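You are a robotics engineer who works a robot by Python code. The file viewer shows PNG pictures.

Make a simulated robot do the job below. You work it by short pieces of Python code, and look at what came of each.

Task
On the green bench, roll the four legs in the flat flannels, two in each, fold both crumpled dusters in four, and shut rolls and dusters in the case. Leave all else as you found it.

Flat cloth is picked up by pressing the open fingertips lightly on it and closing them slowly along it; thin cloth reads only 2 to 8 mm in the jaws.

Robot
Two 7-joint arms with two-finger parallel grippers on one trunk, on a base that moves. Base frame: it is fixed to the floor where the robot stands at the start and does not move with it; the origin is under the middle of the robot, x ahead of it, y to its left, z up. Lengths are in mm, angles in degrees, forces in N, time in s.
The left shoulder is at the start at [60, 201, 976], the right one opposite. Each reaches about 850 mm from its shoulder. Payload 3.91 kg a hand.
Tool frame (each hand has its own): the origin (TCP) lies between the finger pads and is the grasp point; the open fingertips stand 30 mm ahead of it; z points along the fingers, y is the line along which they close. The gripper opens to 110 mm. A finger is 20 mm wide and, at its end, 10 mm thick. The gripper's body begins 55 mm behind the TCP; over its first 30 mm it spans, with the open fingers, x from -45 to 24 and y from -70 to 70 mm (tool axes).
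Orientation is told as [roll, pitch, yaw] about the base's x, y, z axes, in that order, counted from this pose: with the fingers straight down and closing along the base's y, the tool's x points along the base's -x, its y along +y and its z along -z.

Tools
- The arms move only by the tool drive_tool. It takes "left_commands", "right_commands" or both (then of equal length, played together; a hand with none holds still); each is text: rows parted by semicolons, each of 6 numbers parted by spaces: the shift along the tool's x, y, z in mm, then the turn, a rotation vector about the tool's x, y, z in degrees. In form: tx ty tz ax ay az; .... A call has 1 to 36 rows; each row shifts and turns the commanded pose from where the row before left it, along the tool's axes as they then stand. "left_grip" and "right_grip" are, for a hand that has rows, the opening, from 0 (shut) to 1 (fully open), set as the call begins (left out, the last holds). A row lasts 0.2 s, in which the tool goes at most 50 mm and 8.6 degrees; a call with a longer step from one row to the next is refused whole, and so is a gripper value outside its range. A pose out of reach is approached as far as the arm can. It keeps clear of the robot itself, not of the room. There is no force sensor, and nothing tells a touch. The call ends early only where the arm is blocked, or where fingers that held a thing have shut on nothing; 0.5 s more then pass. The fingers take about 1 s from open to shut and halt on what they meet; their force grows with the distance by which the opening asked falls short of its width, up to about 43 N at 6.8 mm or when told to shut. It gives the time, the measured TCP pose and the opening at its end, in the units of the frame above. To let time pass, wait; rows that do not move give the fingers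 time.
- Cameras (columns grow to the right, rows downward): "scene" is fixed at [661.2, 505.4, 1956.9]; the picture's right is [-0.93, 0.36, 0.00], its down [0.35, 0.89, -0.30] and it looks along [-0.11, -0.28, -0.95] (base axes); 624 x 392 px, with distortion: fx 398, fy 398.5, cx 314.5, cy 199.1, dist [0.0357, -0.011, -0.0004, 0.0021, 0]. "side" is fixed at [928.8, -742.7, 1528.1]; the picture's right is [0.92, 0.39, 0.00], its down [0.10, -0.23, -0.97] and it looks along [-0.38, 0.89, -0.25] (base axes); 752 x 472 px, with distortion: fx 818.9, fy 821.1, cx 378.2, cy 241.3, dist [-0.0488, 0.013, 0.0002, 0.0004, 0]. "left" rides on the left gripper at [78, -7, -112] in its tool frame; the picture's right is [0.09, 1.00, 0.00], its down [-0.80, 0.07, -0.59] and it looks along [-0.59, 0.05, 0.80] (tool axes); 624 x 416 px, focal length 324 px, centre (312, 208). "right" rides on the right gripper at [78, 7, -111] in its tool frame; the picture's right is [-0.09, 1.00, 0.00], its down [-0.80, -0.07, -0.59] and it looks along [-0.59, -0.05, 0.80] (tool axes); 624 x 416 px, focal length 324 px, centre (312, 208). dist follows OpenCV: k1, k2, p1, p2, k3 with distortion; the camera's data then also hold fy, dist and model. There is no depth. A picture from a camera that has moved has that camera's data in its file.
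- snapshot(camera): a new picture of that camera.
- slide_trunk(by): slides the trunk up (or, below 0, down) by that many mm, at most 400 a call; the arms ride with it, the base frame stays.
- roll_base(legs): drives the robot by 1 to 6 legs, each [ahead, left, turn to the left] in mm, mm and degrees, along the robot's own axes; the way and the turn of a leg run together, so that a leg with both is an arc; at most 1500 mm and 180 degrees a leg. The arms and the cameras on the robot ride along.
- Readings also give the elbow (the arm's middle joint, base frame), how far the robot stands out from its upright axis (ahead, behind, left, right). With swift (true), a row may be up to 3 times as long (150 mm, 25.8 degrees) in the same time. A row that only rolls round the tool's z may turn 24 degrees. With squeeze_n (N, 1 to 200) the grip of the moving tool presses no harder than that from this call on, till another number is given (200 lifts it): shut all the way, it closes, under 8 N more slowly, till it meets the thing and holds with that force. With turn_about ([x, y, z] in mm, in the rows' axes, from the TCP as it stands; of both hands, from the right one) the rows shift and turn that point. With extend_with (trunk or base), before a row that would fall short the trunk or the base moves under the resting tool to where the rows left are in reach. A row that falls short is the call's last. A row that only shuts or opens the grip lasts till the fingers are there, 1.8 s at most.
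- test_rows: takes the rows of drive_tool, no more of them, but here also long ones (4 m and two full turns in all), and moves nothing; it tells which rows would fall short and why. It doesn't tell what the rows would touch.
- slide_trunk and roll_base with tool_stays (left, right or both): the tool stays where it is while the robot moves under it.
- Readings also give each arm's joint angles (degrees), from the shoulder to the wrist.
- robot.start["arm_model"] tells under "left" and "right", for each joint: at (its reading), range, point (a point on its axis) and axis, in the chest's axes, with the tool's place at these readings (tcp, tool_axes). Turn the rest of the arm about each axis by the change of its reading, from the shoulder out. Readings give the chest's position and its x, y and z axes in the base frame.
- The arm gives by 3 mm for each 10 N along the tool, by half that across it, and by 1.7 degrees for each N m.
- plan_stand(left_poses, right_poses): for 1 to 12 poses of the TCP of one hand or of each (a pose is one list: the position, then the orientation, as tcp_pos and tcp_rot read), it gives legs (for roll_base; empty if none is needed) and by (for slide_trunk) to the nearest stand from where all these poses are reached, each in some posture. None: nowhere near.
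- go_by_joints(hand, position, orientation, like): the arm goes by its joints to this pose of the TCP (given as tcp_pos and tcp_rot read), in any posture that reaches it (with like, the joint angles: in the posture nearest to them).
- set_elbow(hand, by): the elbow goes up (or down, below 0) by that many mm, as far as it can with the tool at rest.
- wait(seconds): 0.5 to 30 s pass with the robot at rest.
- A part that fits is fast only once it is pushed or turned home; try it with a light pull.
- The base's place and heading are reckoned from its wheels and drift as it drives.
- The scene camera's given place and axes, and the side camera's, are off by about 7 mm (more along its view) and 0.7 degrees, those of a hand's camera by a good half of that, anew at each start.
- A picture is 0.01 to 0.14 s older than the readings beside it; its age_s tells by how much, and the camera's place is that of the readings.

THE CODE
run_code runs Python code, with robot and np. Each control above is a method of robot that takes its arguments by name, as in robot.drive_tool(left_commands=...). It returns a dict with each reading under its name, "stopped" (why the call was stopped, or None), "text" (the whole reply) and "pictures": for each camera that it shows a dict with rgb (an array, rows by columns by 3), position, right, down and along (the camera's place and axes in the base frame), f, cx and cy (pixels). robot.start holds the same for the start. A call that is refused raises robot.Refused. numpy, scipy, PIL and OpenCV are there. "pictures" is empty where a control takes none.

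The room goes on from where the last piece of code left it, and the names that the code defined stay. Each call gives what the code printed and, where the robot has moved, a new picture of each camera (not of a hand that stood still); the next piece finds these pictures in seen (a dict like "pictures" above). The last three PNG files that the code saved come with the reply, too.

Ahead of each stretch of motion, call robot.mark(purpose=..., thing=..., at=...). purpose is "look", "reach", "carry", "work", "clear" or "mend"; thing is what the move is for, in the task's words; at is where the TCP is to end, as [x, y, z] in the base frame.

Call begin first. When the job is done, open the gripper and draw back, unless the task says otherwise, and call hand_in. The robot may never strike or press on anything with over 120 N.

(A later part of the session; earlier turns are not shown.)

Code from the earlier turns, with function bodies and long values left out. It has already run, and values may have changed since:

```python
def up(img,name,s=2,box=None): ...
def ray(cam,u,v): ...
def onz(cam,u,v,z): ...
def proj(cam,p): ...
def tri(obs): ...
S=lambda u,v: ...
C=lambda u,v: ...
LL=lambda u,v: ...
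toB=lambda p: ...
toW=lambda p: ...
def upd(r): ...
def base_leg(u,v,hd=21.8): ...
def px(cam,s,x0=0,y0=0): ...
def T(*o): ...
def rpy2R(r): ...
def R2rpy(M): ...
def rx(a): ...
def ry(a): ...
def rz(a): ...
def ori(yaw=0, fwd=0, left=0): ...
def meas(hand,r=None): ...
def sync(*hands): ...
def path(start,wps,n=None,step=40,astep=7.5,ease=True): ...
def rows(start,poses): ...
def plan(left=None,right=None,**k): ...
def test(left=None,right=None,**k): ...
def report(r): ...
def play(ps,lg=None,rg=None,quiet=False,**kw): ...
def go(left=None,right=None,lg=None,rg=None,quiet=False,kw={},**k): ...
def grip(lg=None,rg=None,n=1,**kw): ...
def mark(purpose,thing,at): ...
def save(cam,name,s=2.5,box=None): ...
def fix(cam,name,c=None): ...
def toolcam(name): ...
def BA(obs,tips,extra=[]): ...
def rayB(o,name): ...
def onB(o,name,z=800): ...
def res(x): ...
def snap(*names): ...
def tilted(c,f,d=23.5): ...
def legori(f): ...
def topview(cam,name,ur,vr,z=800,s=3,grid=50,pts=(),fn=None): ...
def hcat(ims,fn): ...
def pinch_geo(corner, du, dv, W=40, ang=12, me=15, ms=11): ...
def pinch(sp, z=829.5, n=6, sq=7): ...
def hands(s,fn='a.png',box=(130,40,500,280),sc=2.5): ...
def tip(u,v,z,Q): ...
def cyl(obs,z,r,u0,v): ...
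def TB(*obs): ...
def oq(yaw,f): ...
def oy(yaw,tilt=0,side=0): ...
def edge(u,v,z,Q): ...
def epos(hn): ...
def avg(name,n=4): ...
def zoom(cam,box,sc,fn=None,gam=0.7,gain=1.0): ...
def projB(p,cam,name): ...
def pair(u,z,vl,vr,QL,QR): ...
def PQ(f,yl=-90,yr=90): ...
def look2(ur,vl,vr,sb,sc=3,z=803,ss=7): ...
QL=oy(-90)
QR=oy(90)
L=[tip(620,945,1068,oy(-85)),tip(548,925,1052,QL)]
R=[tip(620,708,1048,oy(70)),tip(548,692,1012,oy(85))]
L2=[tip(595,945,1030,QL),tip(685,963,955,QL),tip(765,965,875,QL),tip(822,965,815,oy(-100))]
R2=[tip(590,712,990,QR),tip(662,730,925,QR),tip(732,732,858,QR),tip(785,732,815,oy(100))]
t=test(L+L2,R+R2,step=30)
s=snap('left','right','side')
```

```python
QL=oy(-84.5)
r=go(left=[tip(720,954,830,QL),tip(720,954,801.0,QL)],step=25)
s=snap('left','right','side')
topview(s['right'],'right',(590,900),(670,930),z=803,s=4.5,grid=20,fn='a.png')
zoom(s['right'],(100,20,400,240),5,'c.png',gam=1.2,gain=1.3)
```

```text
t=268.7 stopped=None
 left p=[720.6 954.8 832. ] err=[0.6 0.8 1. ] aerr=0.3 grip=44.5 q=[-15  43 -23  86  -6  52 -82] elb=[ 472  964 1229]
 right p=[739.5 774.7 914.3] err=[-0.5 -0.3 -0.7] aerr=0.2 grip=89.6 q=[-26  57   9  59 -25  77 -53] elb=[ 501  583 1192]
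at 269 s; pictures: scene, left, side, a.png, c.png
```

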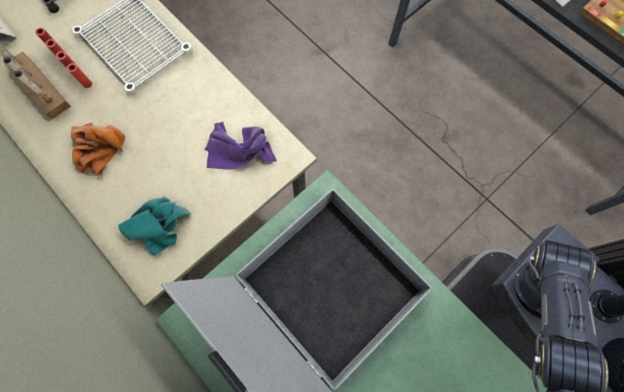

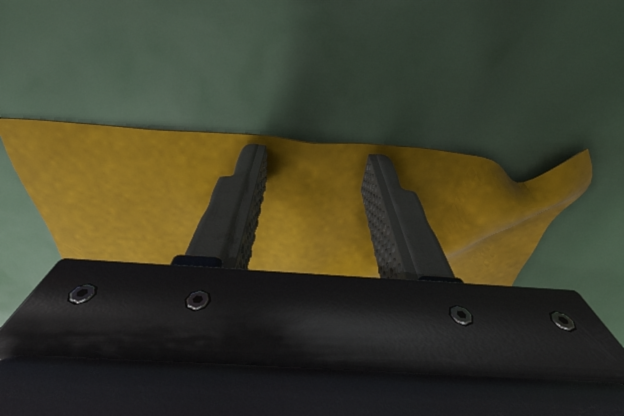

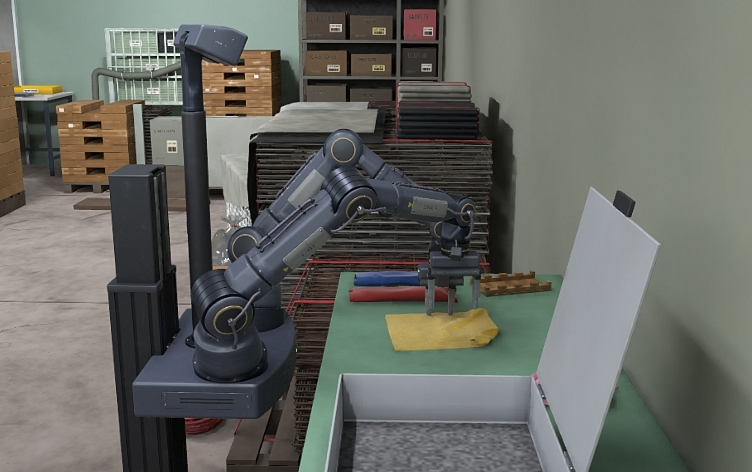

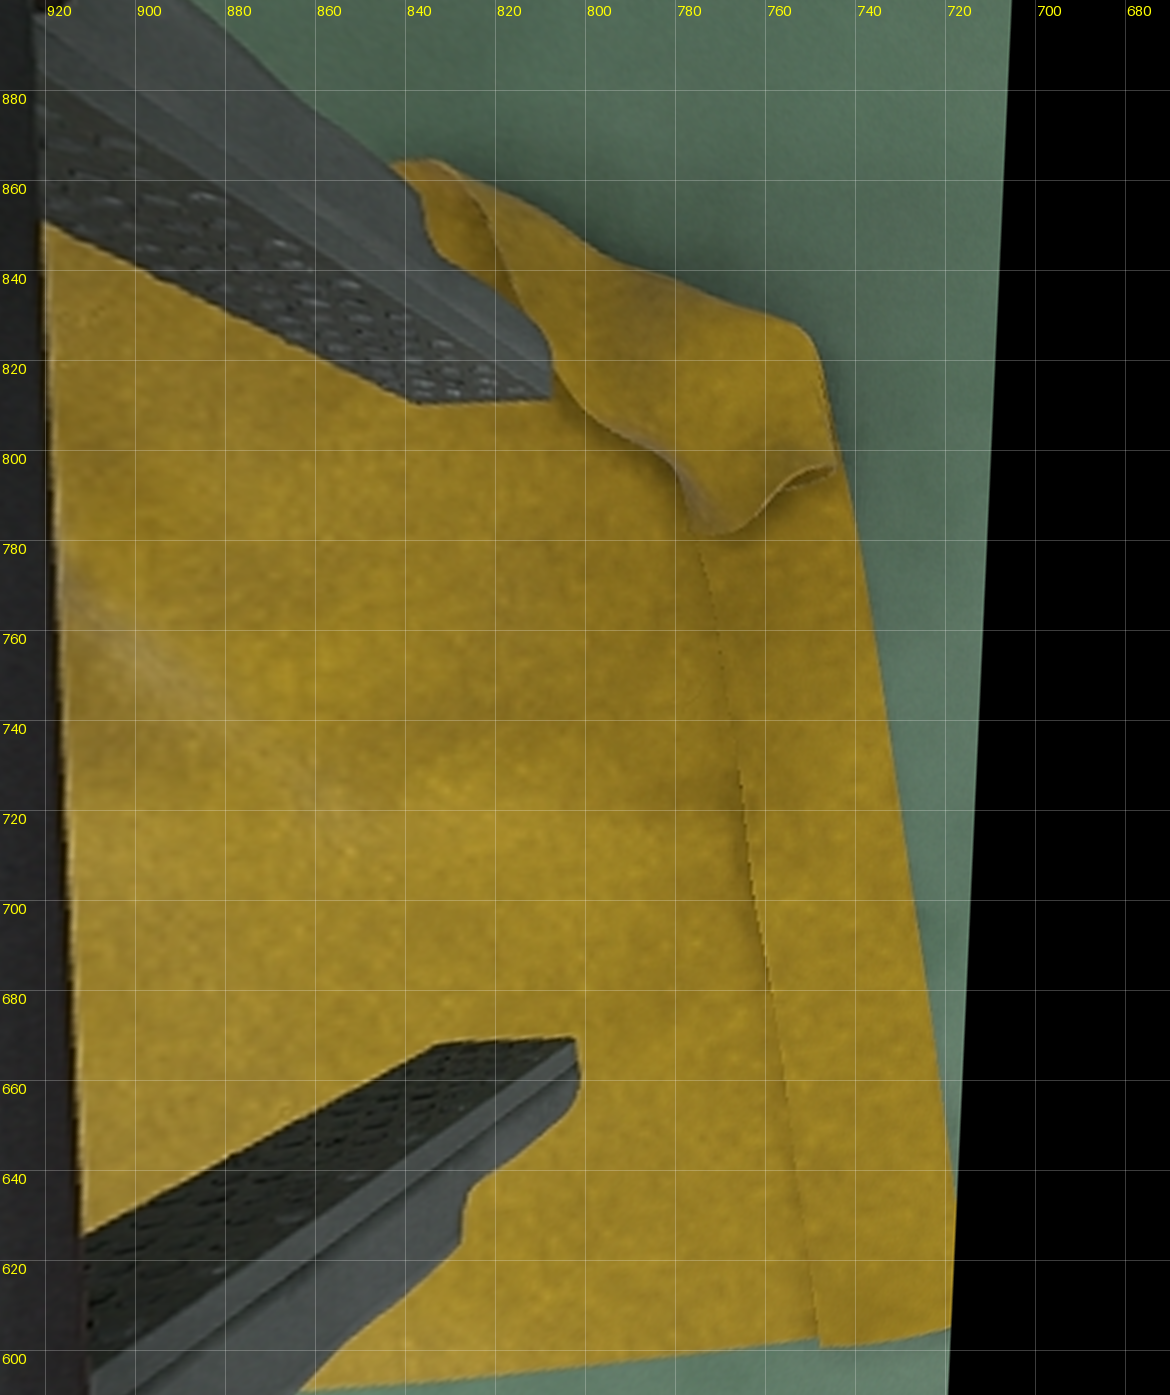

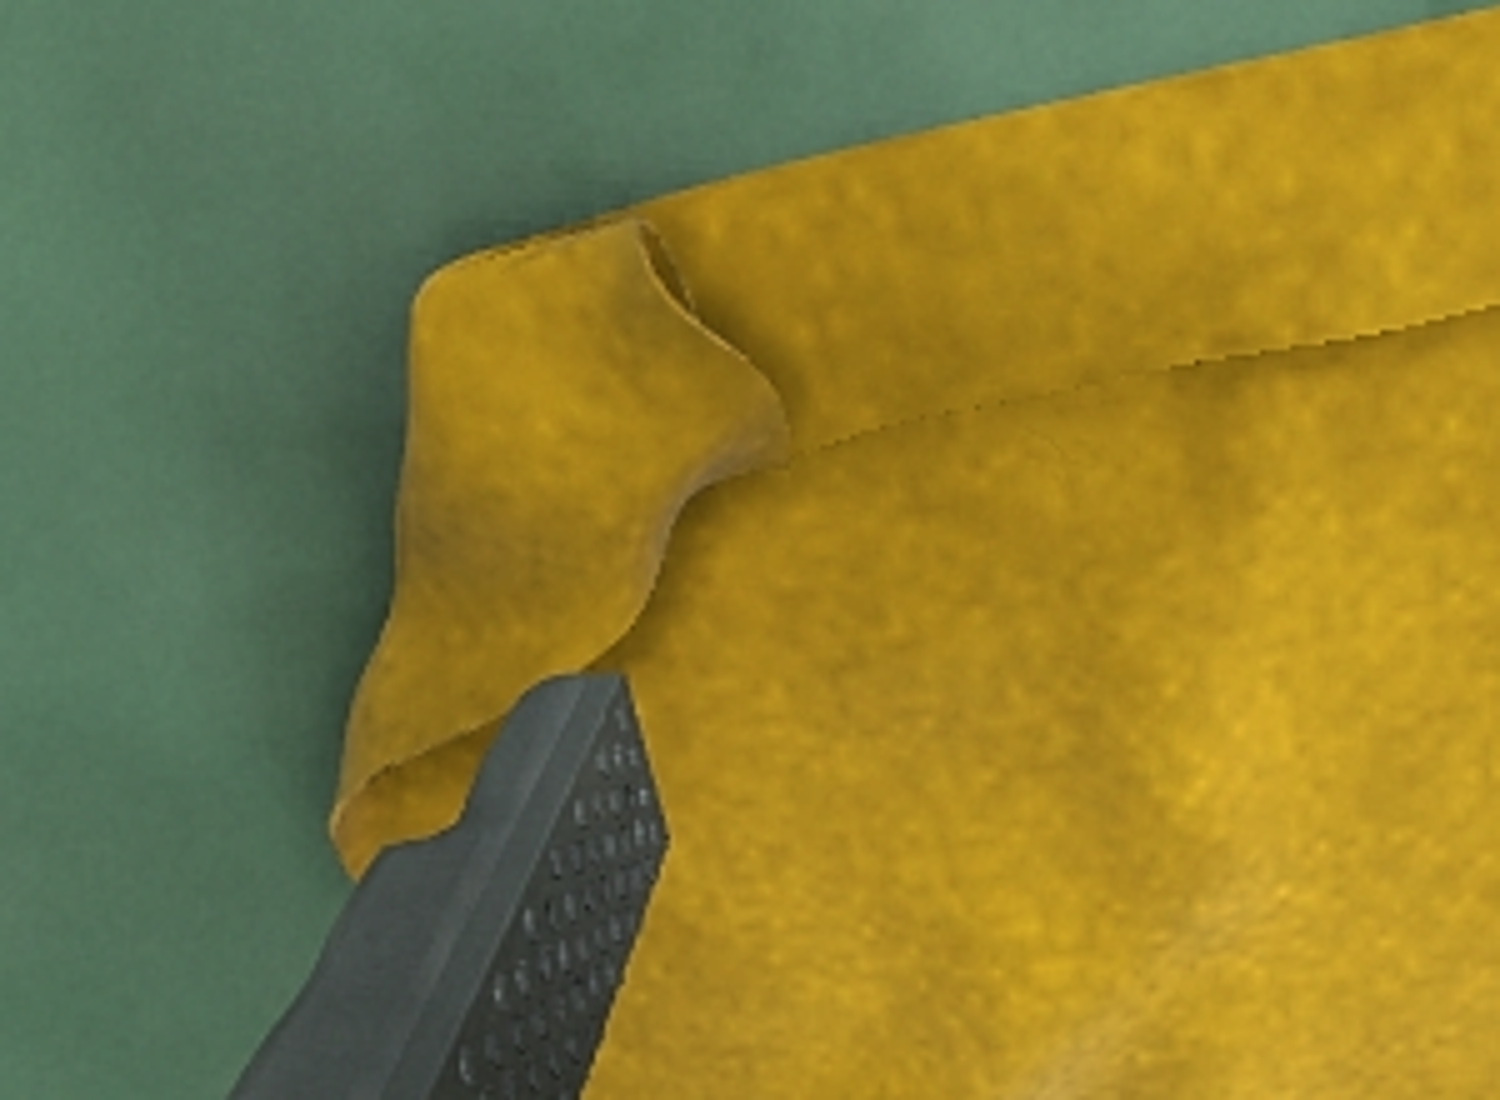

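```python
mark('mend','yellow duster, turned-over corner',[838,783,836])
Q=oy(92)
R1=[tip(722,796,830,Q),tip(722,797,805.6,Q)]
R2=[tip(790,792,805.6,Q),tip(838,783,806,Q)]
t=test(None,R1+R2,step=15);print(t)
if 'every row' in t:
    r=go(right=R1,step=22,quiet=True)
    r=go(right=R2,step=14)
    s=snap('left','right','side')
    topview(s['right'],'right',(680,930),(690,900),z=803,s=4.5,grid=20,fn='a.png')
    zoom(s['side'],(370,290,530,365),12,'b.png',gam=1.1,gain=1.2)
```

```text
every row is in reach
t=273.1 stopped=None
 left p=[720.5 954.8 832.1] err=[0.5 0.8 1.1] aerr=0.3 grip=44.5 q=[-15  43 -23  87  -6  52 -82] elb=[ 472  964 1229]
 right p=[837.3 782.7 835.4] err=[-0.7 -0.3 -0.6] aerr=0.2 grip=89.6 q=[-23  83   8  18 -26  87 -65] elb=[ 557  640 1057]
at 273 s; pictures: scene, right, side, a.png, b.png
```

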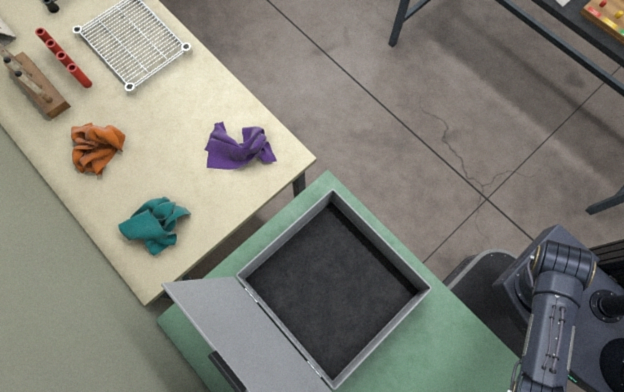

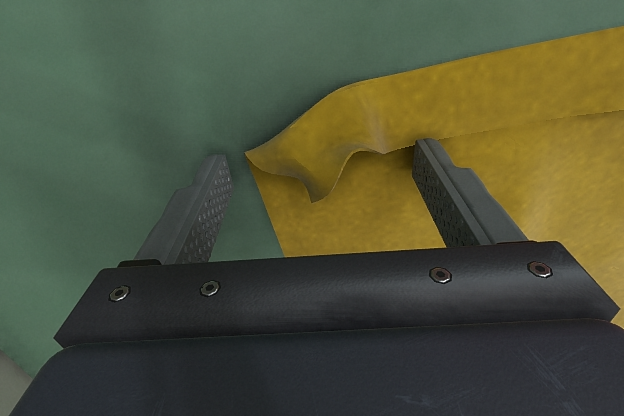

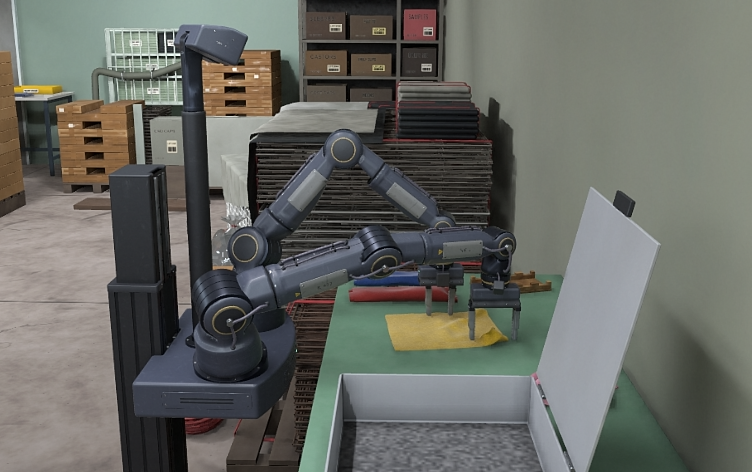

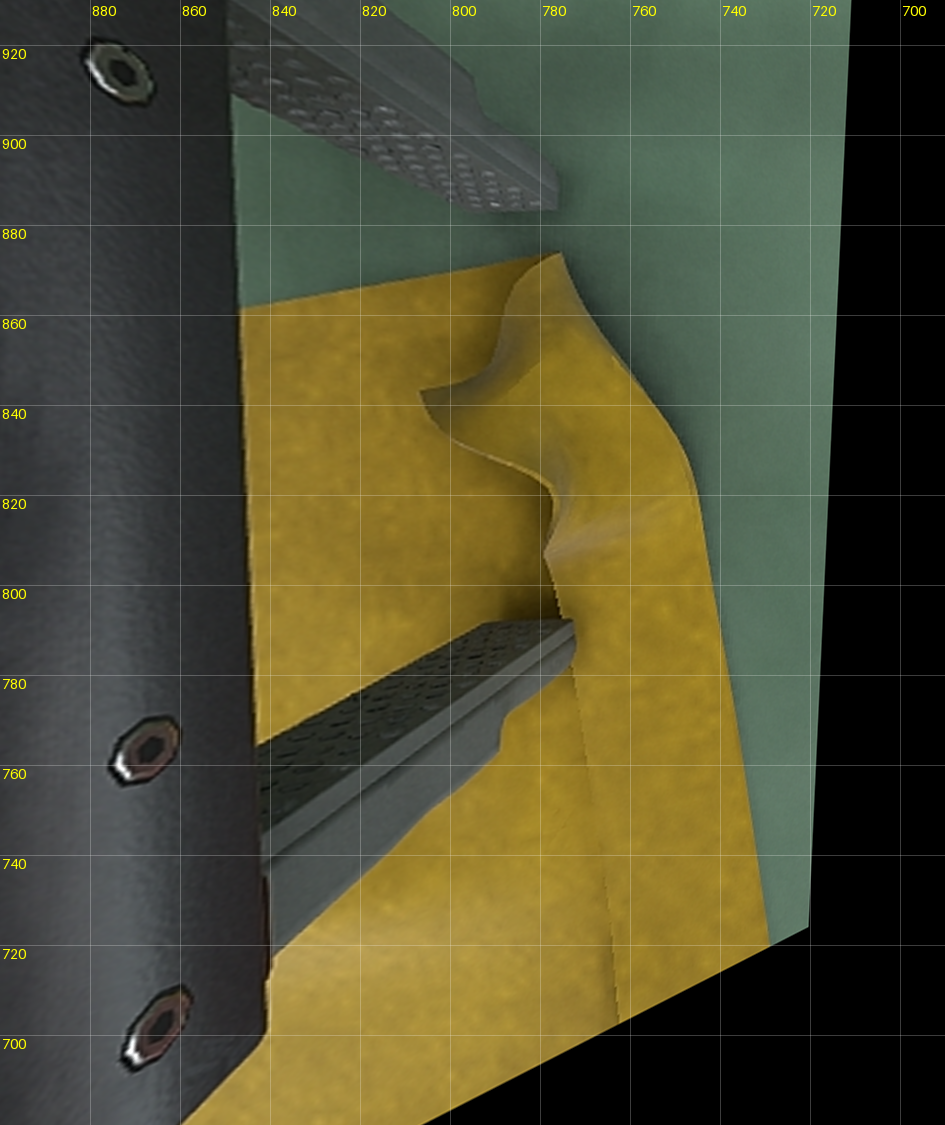

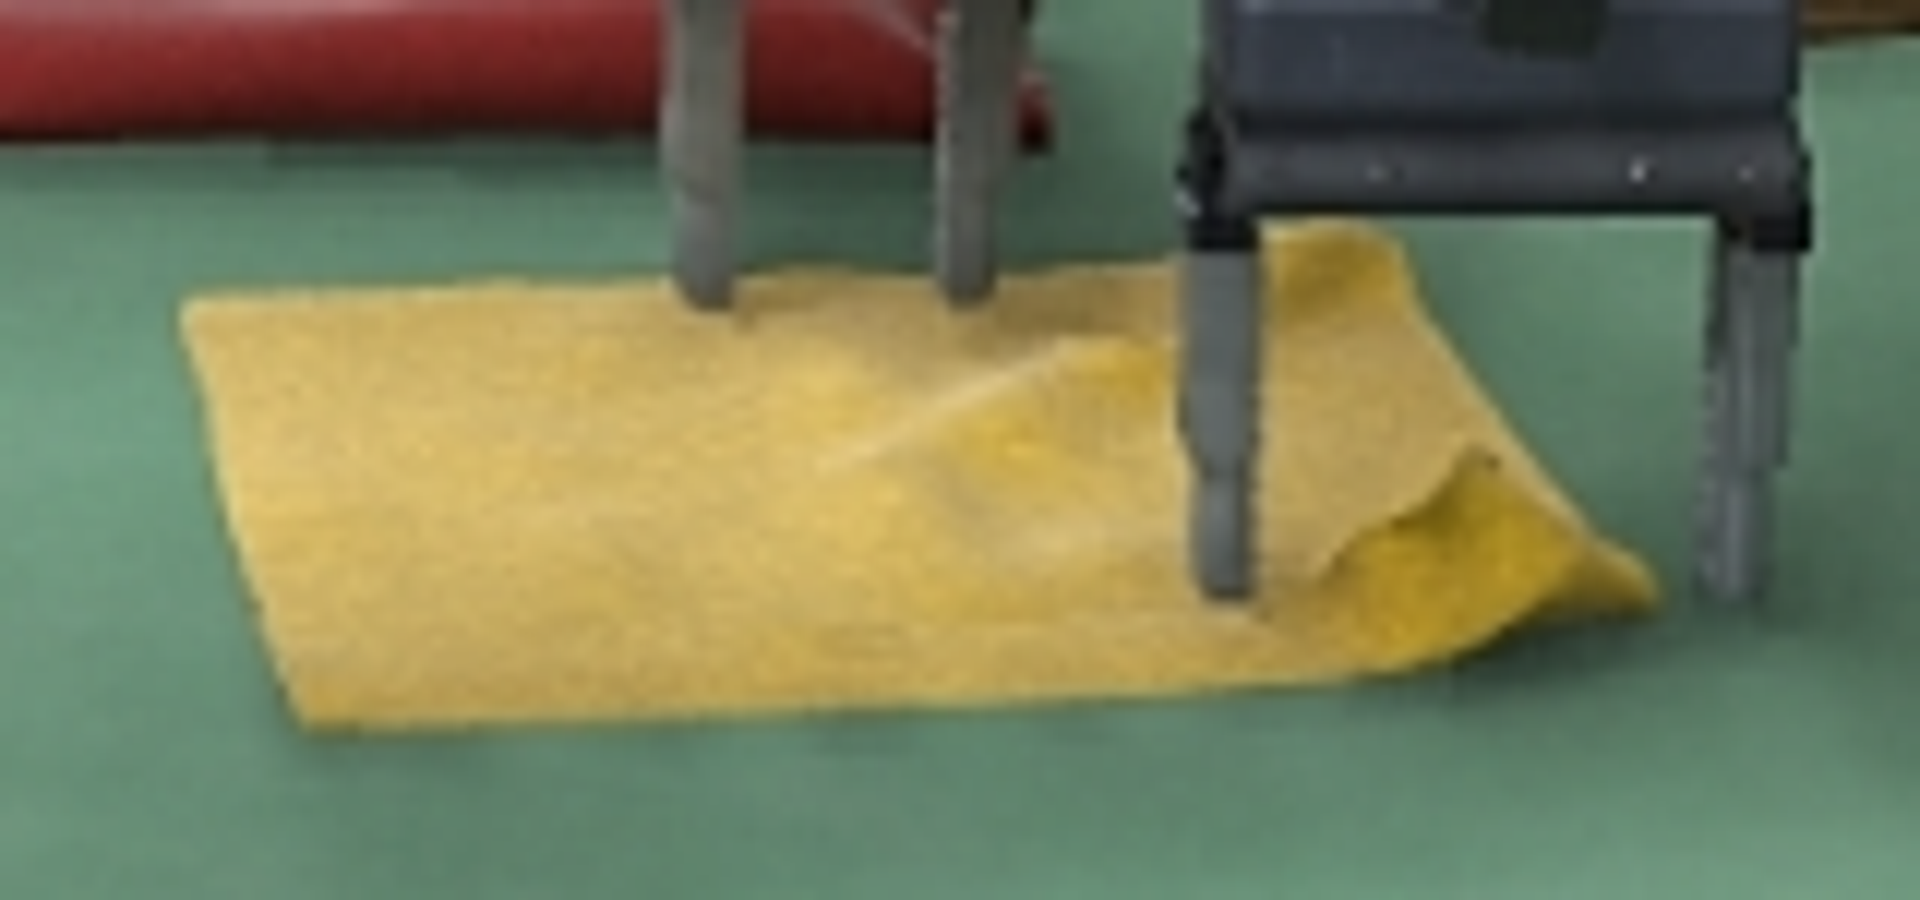

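```python
mark('mend','yellow duster, hem',[786,698,833])
Q=oy(99)
R1=[tip(822,822,816,oy(96)),tip(768,818,812,Q),tip(767,812,803.0,Q)]
R2=[tip(786,692,803.0,Q)]
t=test(None,R1+R2,step=15);print(t)
if 'every row' in t:
    r=go(right=R1,rg=110,step=20)
    r=go(right=R2,step=10)
    s=snap('left','right','side')
    topview(s['right'],'right',(600,930),(620,860),z=803,s=4,grid=20,fn='a.png')
    zoom(s['side'],(370,290,530,365),12,'b.png',gam=1.1,gain=1.2)
```

```text
every row is in reach
t=275.5 stopped=None
 left p=[720.6 954.8 832.1] err=[0.6 0.8 1.1] aerr=0.3 grip=44.5 q=[-15  43 -23  87  -6  52 -82] elb=[ 472  964 1229]
 right p=[765.9 811.4 832.3] err=[-1.1 -0.6 -0.7] aerr=0.2 grip=110.1 q=[-26  70   8  50 -26  73 -60] elb=[ 533  622 1132]
t=279.0 stopped=None
 left p=[720.4 954.4 832.1] err=[0.4 0.4 1.1] aerr=0.2 grip=44.5 q=[-15  43 -23  87  -6  52 -82] elb=[ 472  964 1230]
 right p=[785.6 691.5 832.6] err=[-0.4 -0.5 -0.4] aerr=0.2 grip=110.1 q=[-14  61   7  60 -27  68 -69] elb=[ 533  545 1155]
at 279 s; pictures: scene, right, side, a.png, b.png
```

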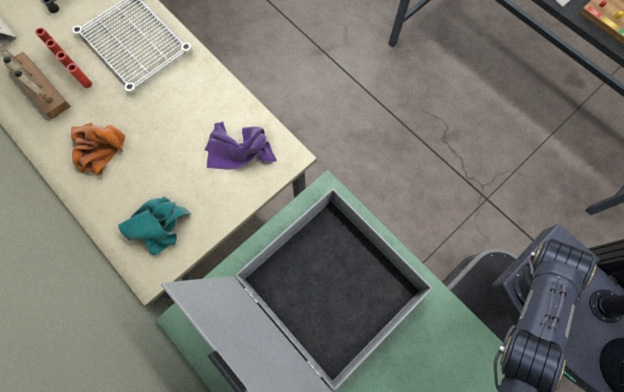

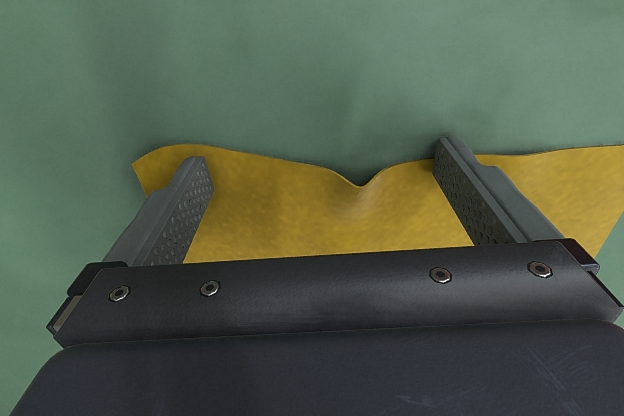

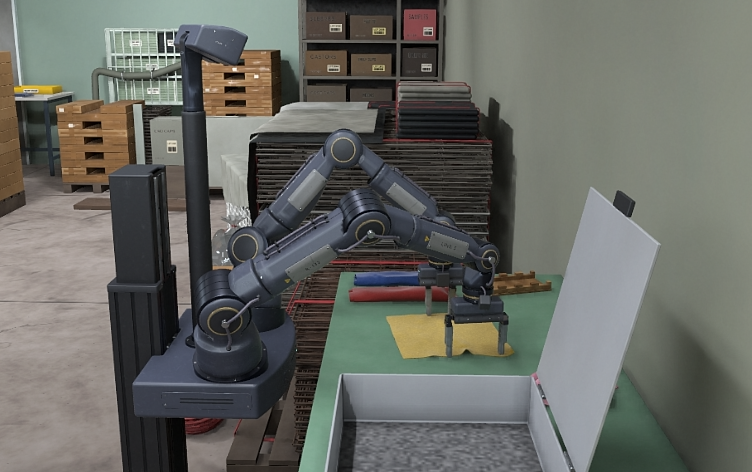

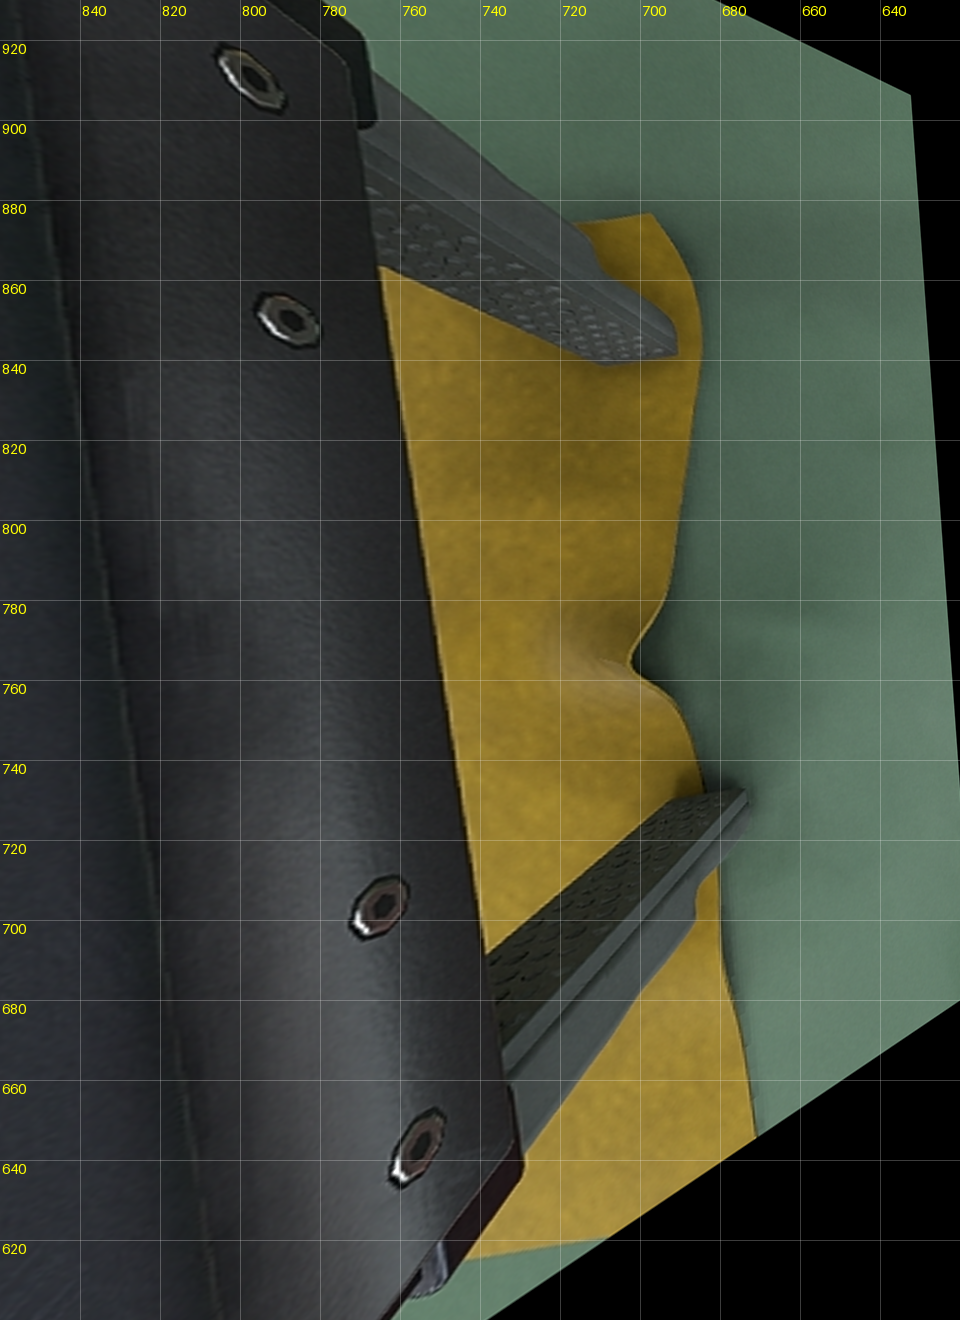

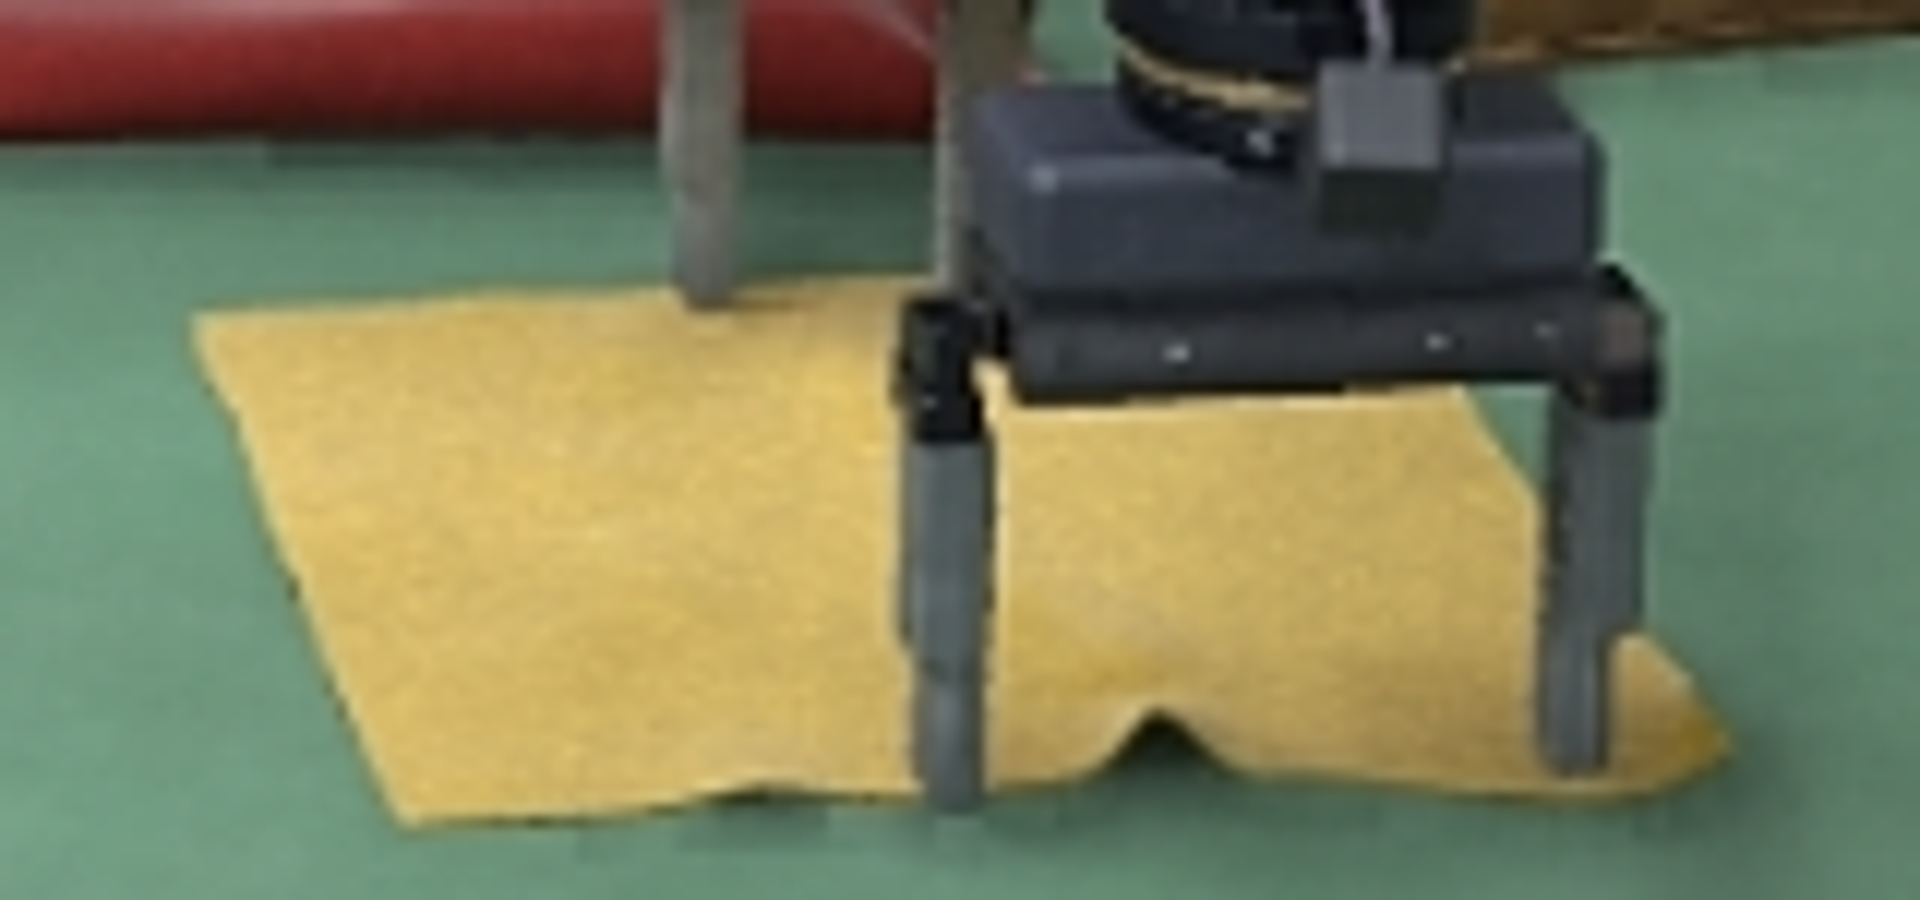

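```python
mark('reach','yellow duster, middle of right edge',[752,698,831])
Q=oy(97)
r=go(right=[tip(785,693,830,oy(99)),tip(752,705,875,Q)],rg=None,step=25,quiet=True)
s=snap('left','right','side')
a=topview(s['right'],'right',(570,910),(640,860),z=803,s=4,grid=20)
b=topview(s['left'],'left',(570,910),(820,1020),z=803,s=4,grid=20)
hcat([b,a],'a.png')
zoom(s['side'],(370,290,530,365),12,'b.png',gam=1.1,gain=1.2)
```

```text
at 280 s; pictures: scene, right, side, a.png, b.png
```

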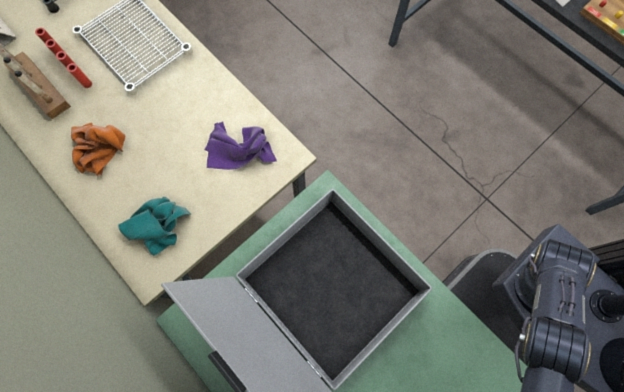

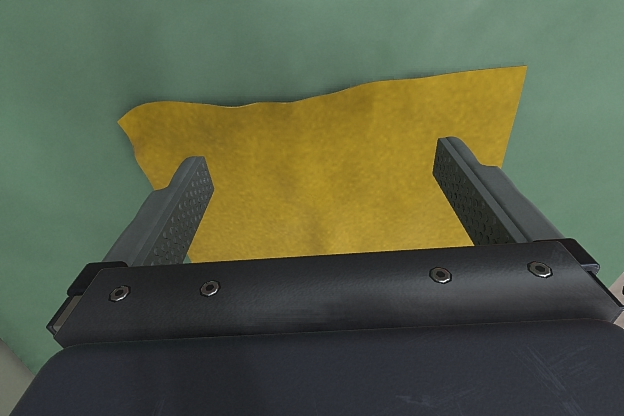

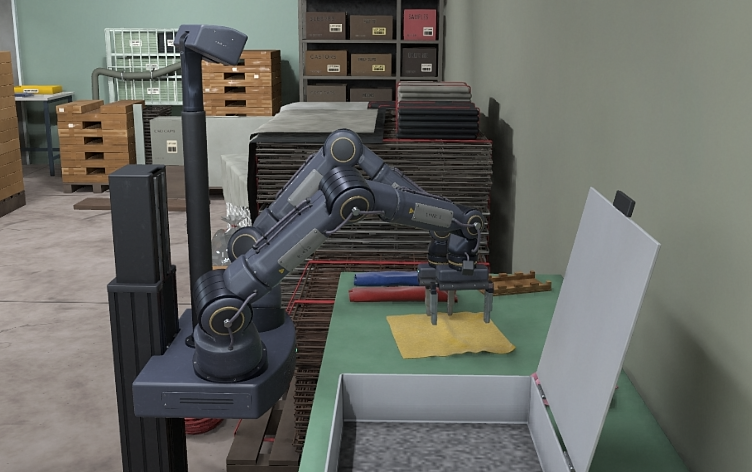

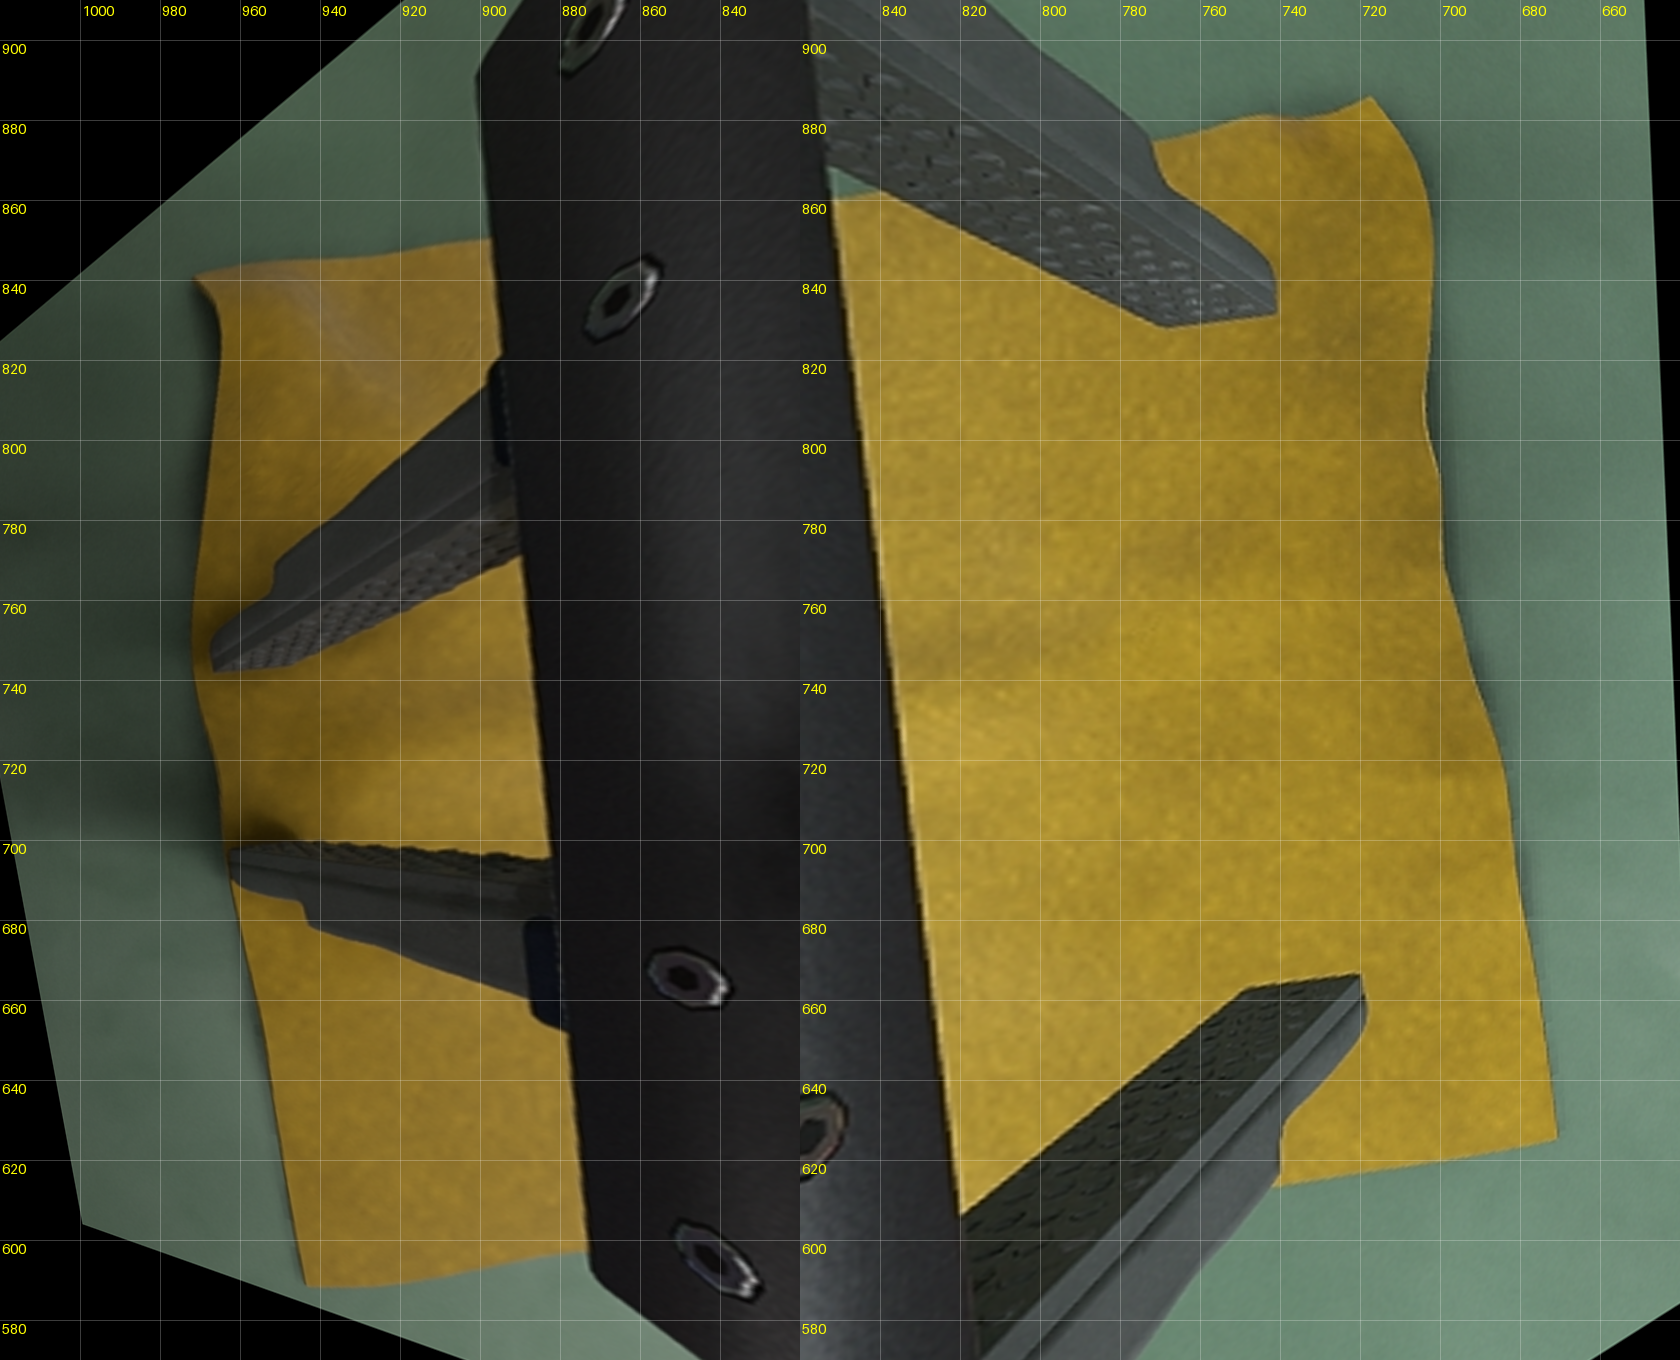

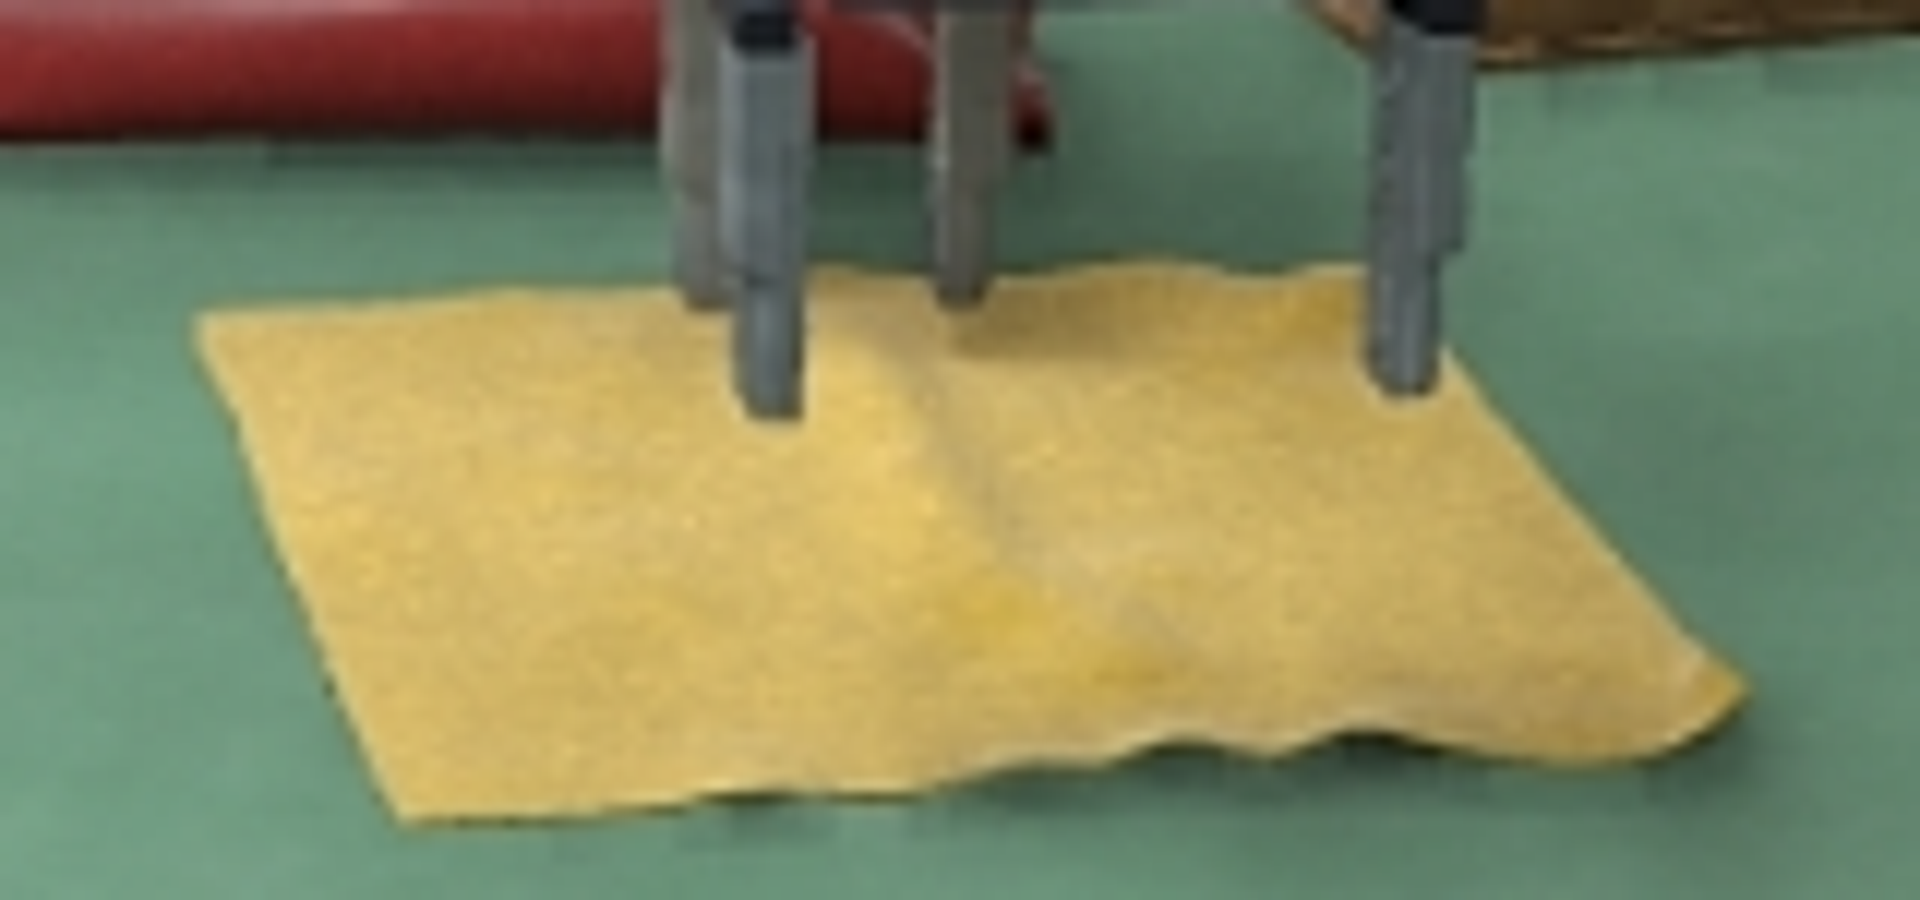

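```python
QR=oy(97.5);QL=oy(-83)
r=go(right=[tip(753,703,830,QR),tip(753,703,800.6,QR)],rg=44,step=18,quiet=True)
r=go(left=[tip(720,954,800.3,QL)],n=1)
r=grip(0,0,n=1,squeeze_n=15)
s=snap('left','right','side')
hcat([zoom(s[k],(0,40,624,290),1.55,gam=.9,gain=1.2) for k in ('right','left')],'a.png')
zoom(s['side'],(370,290,530,365),12,'b.png',gam=1.1,gain=1.2)
```

```text
t=282.4 stopped=None
 left p=[719.9 954.2 832. ] err=[-0.1  0.2  1.7] aerr=0.2 grip=43.5 q=[-15  43 -23  87  -6  52 -81] elb=[ 471  963 1230]
 right p=[752.3 702.7 832.1] err=[-0.7 -0.3  1.5] aerr=0.5 grip=43.8 q=[-17  57   6  69 -28  64 -63] elb=[ 519  545 1176]
t=285.5 stopped=None
 left p=[719.9 954.6 831.9] err=[-0.1  0.6  1.6] aerr=0.2 grip=2.6 q=[-15  43 -23  87  -6  52 -81] elb=[ 472  964 1230]
 right p=[752.8 703.1 832.1] err=[-0.2  0.1  1.5] aerr=0.2 grip=2.6 q=[-16  57   7  69 -28  64 -63] elb=[ 519  545 1175]
at 286 s; pictures: scene, right, left, side, a.png, b.png
```

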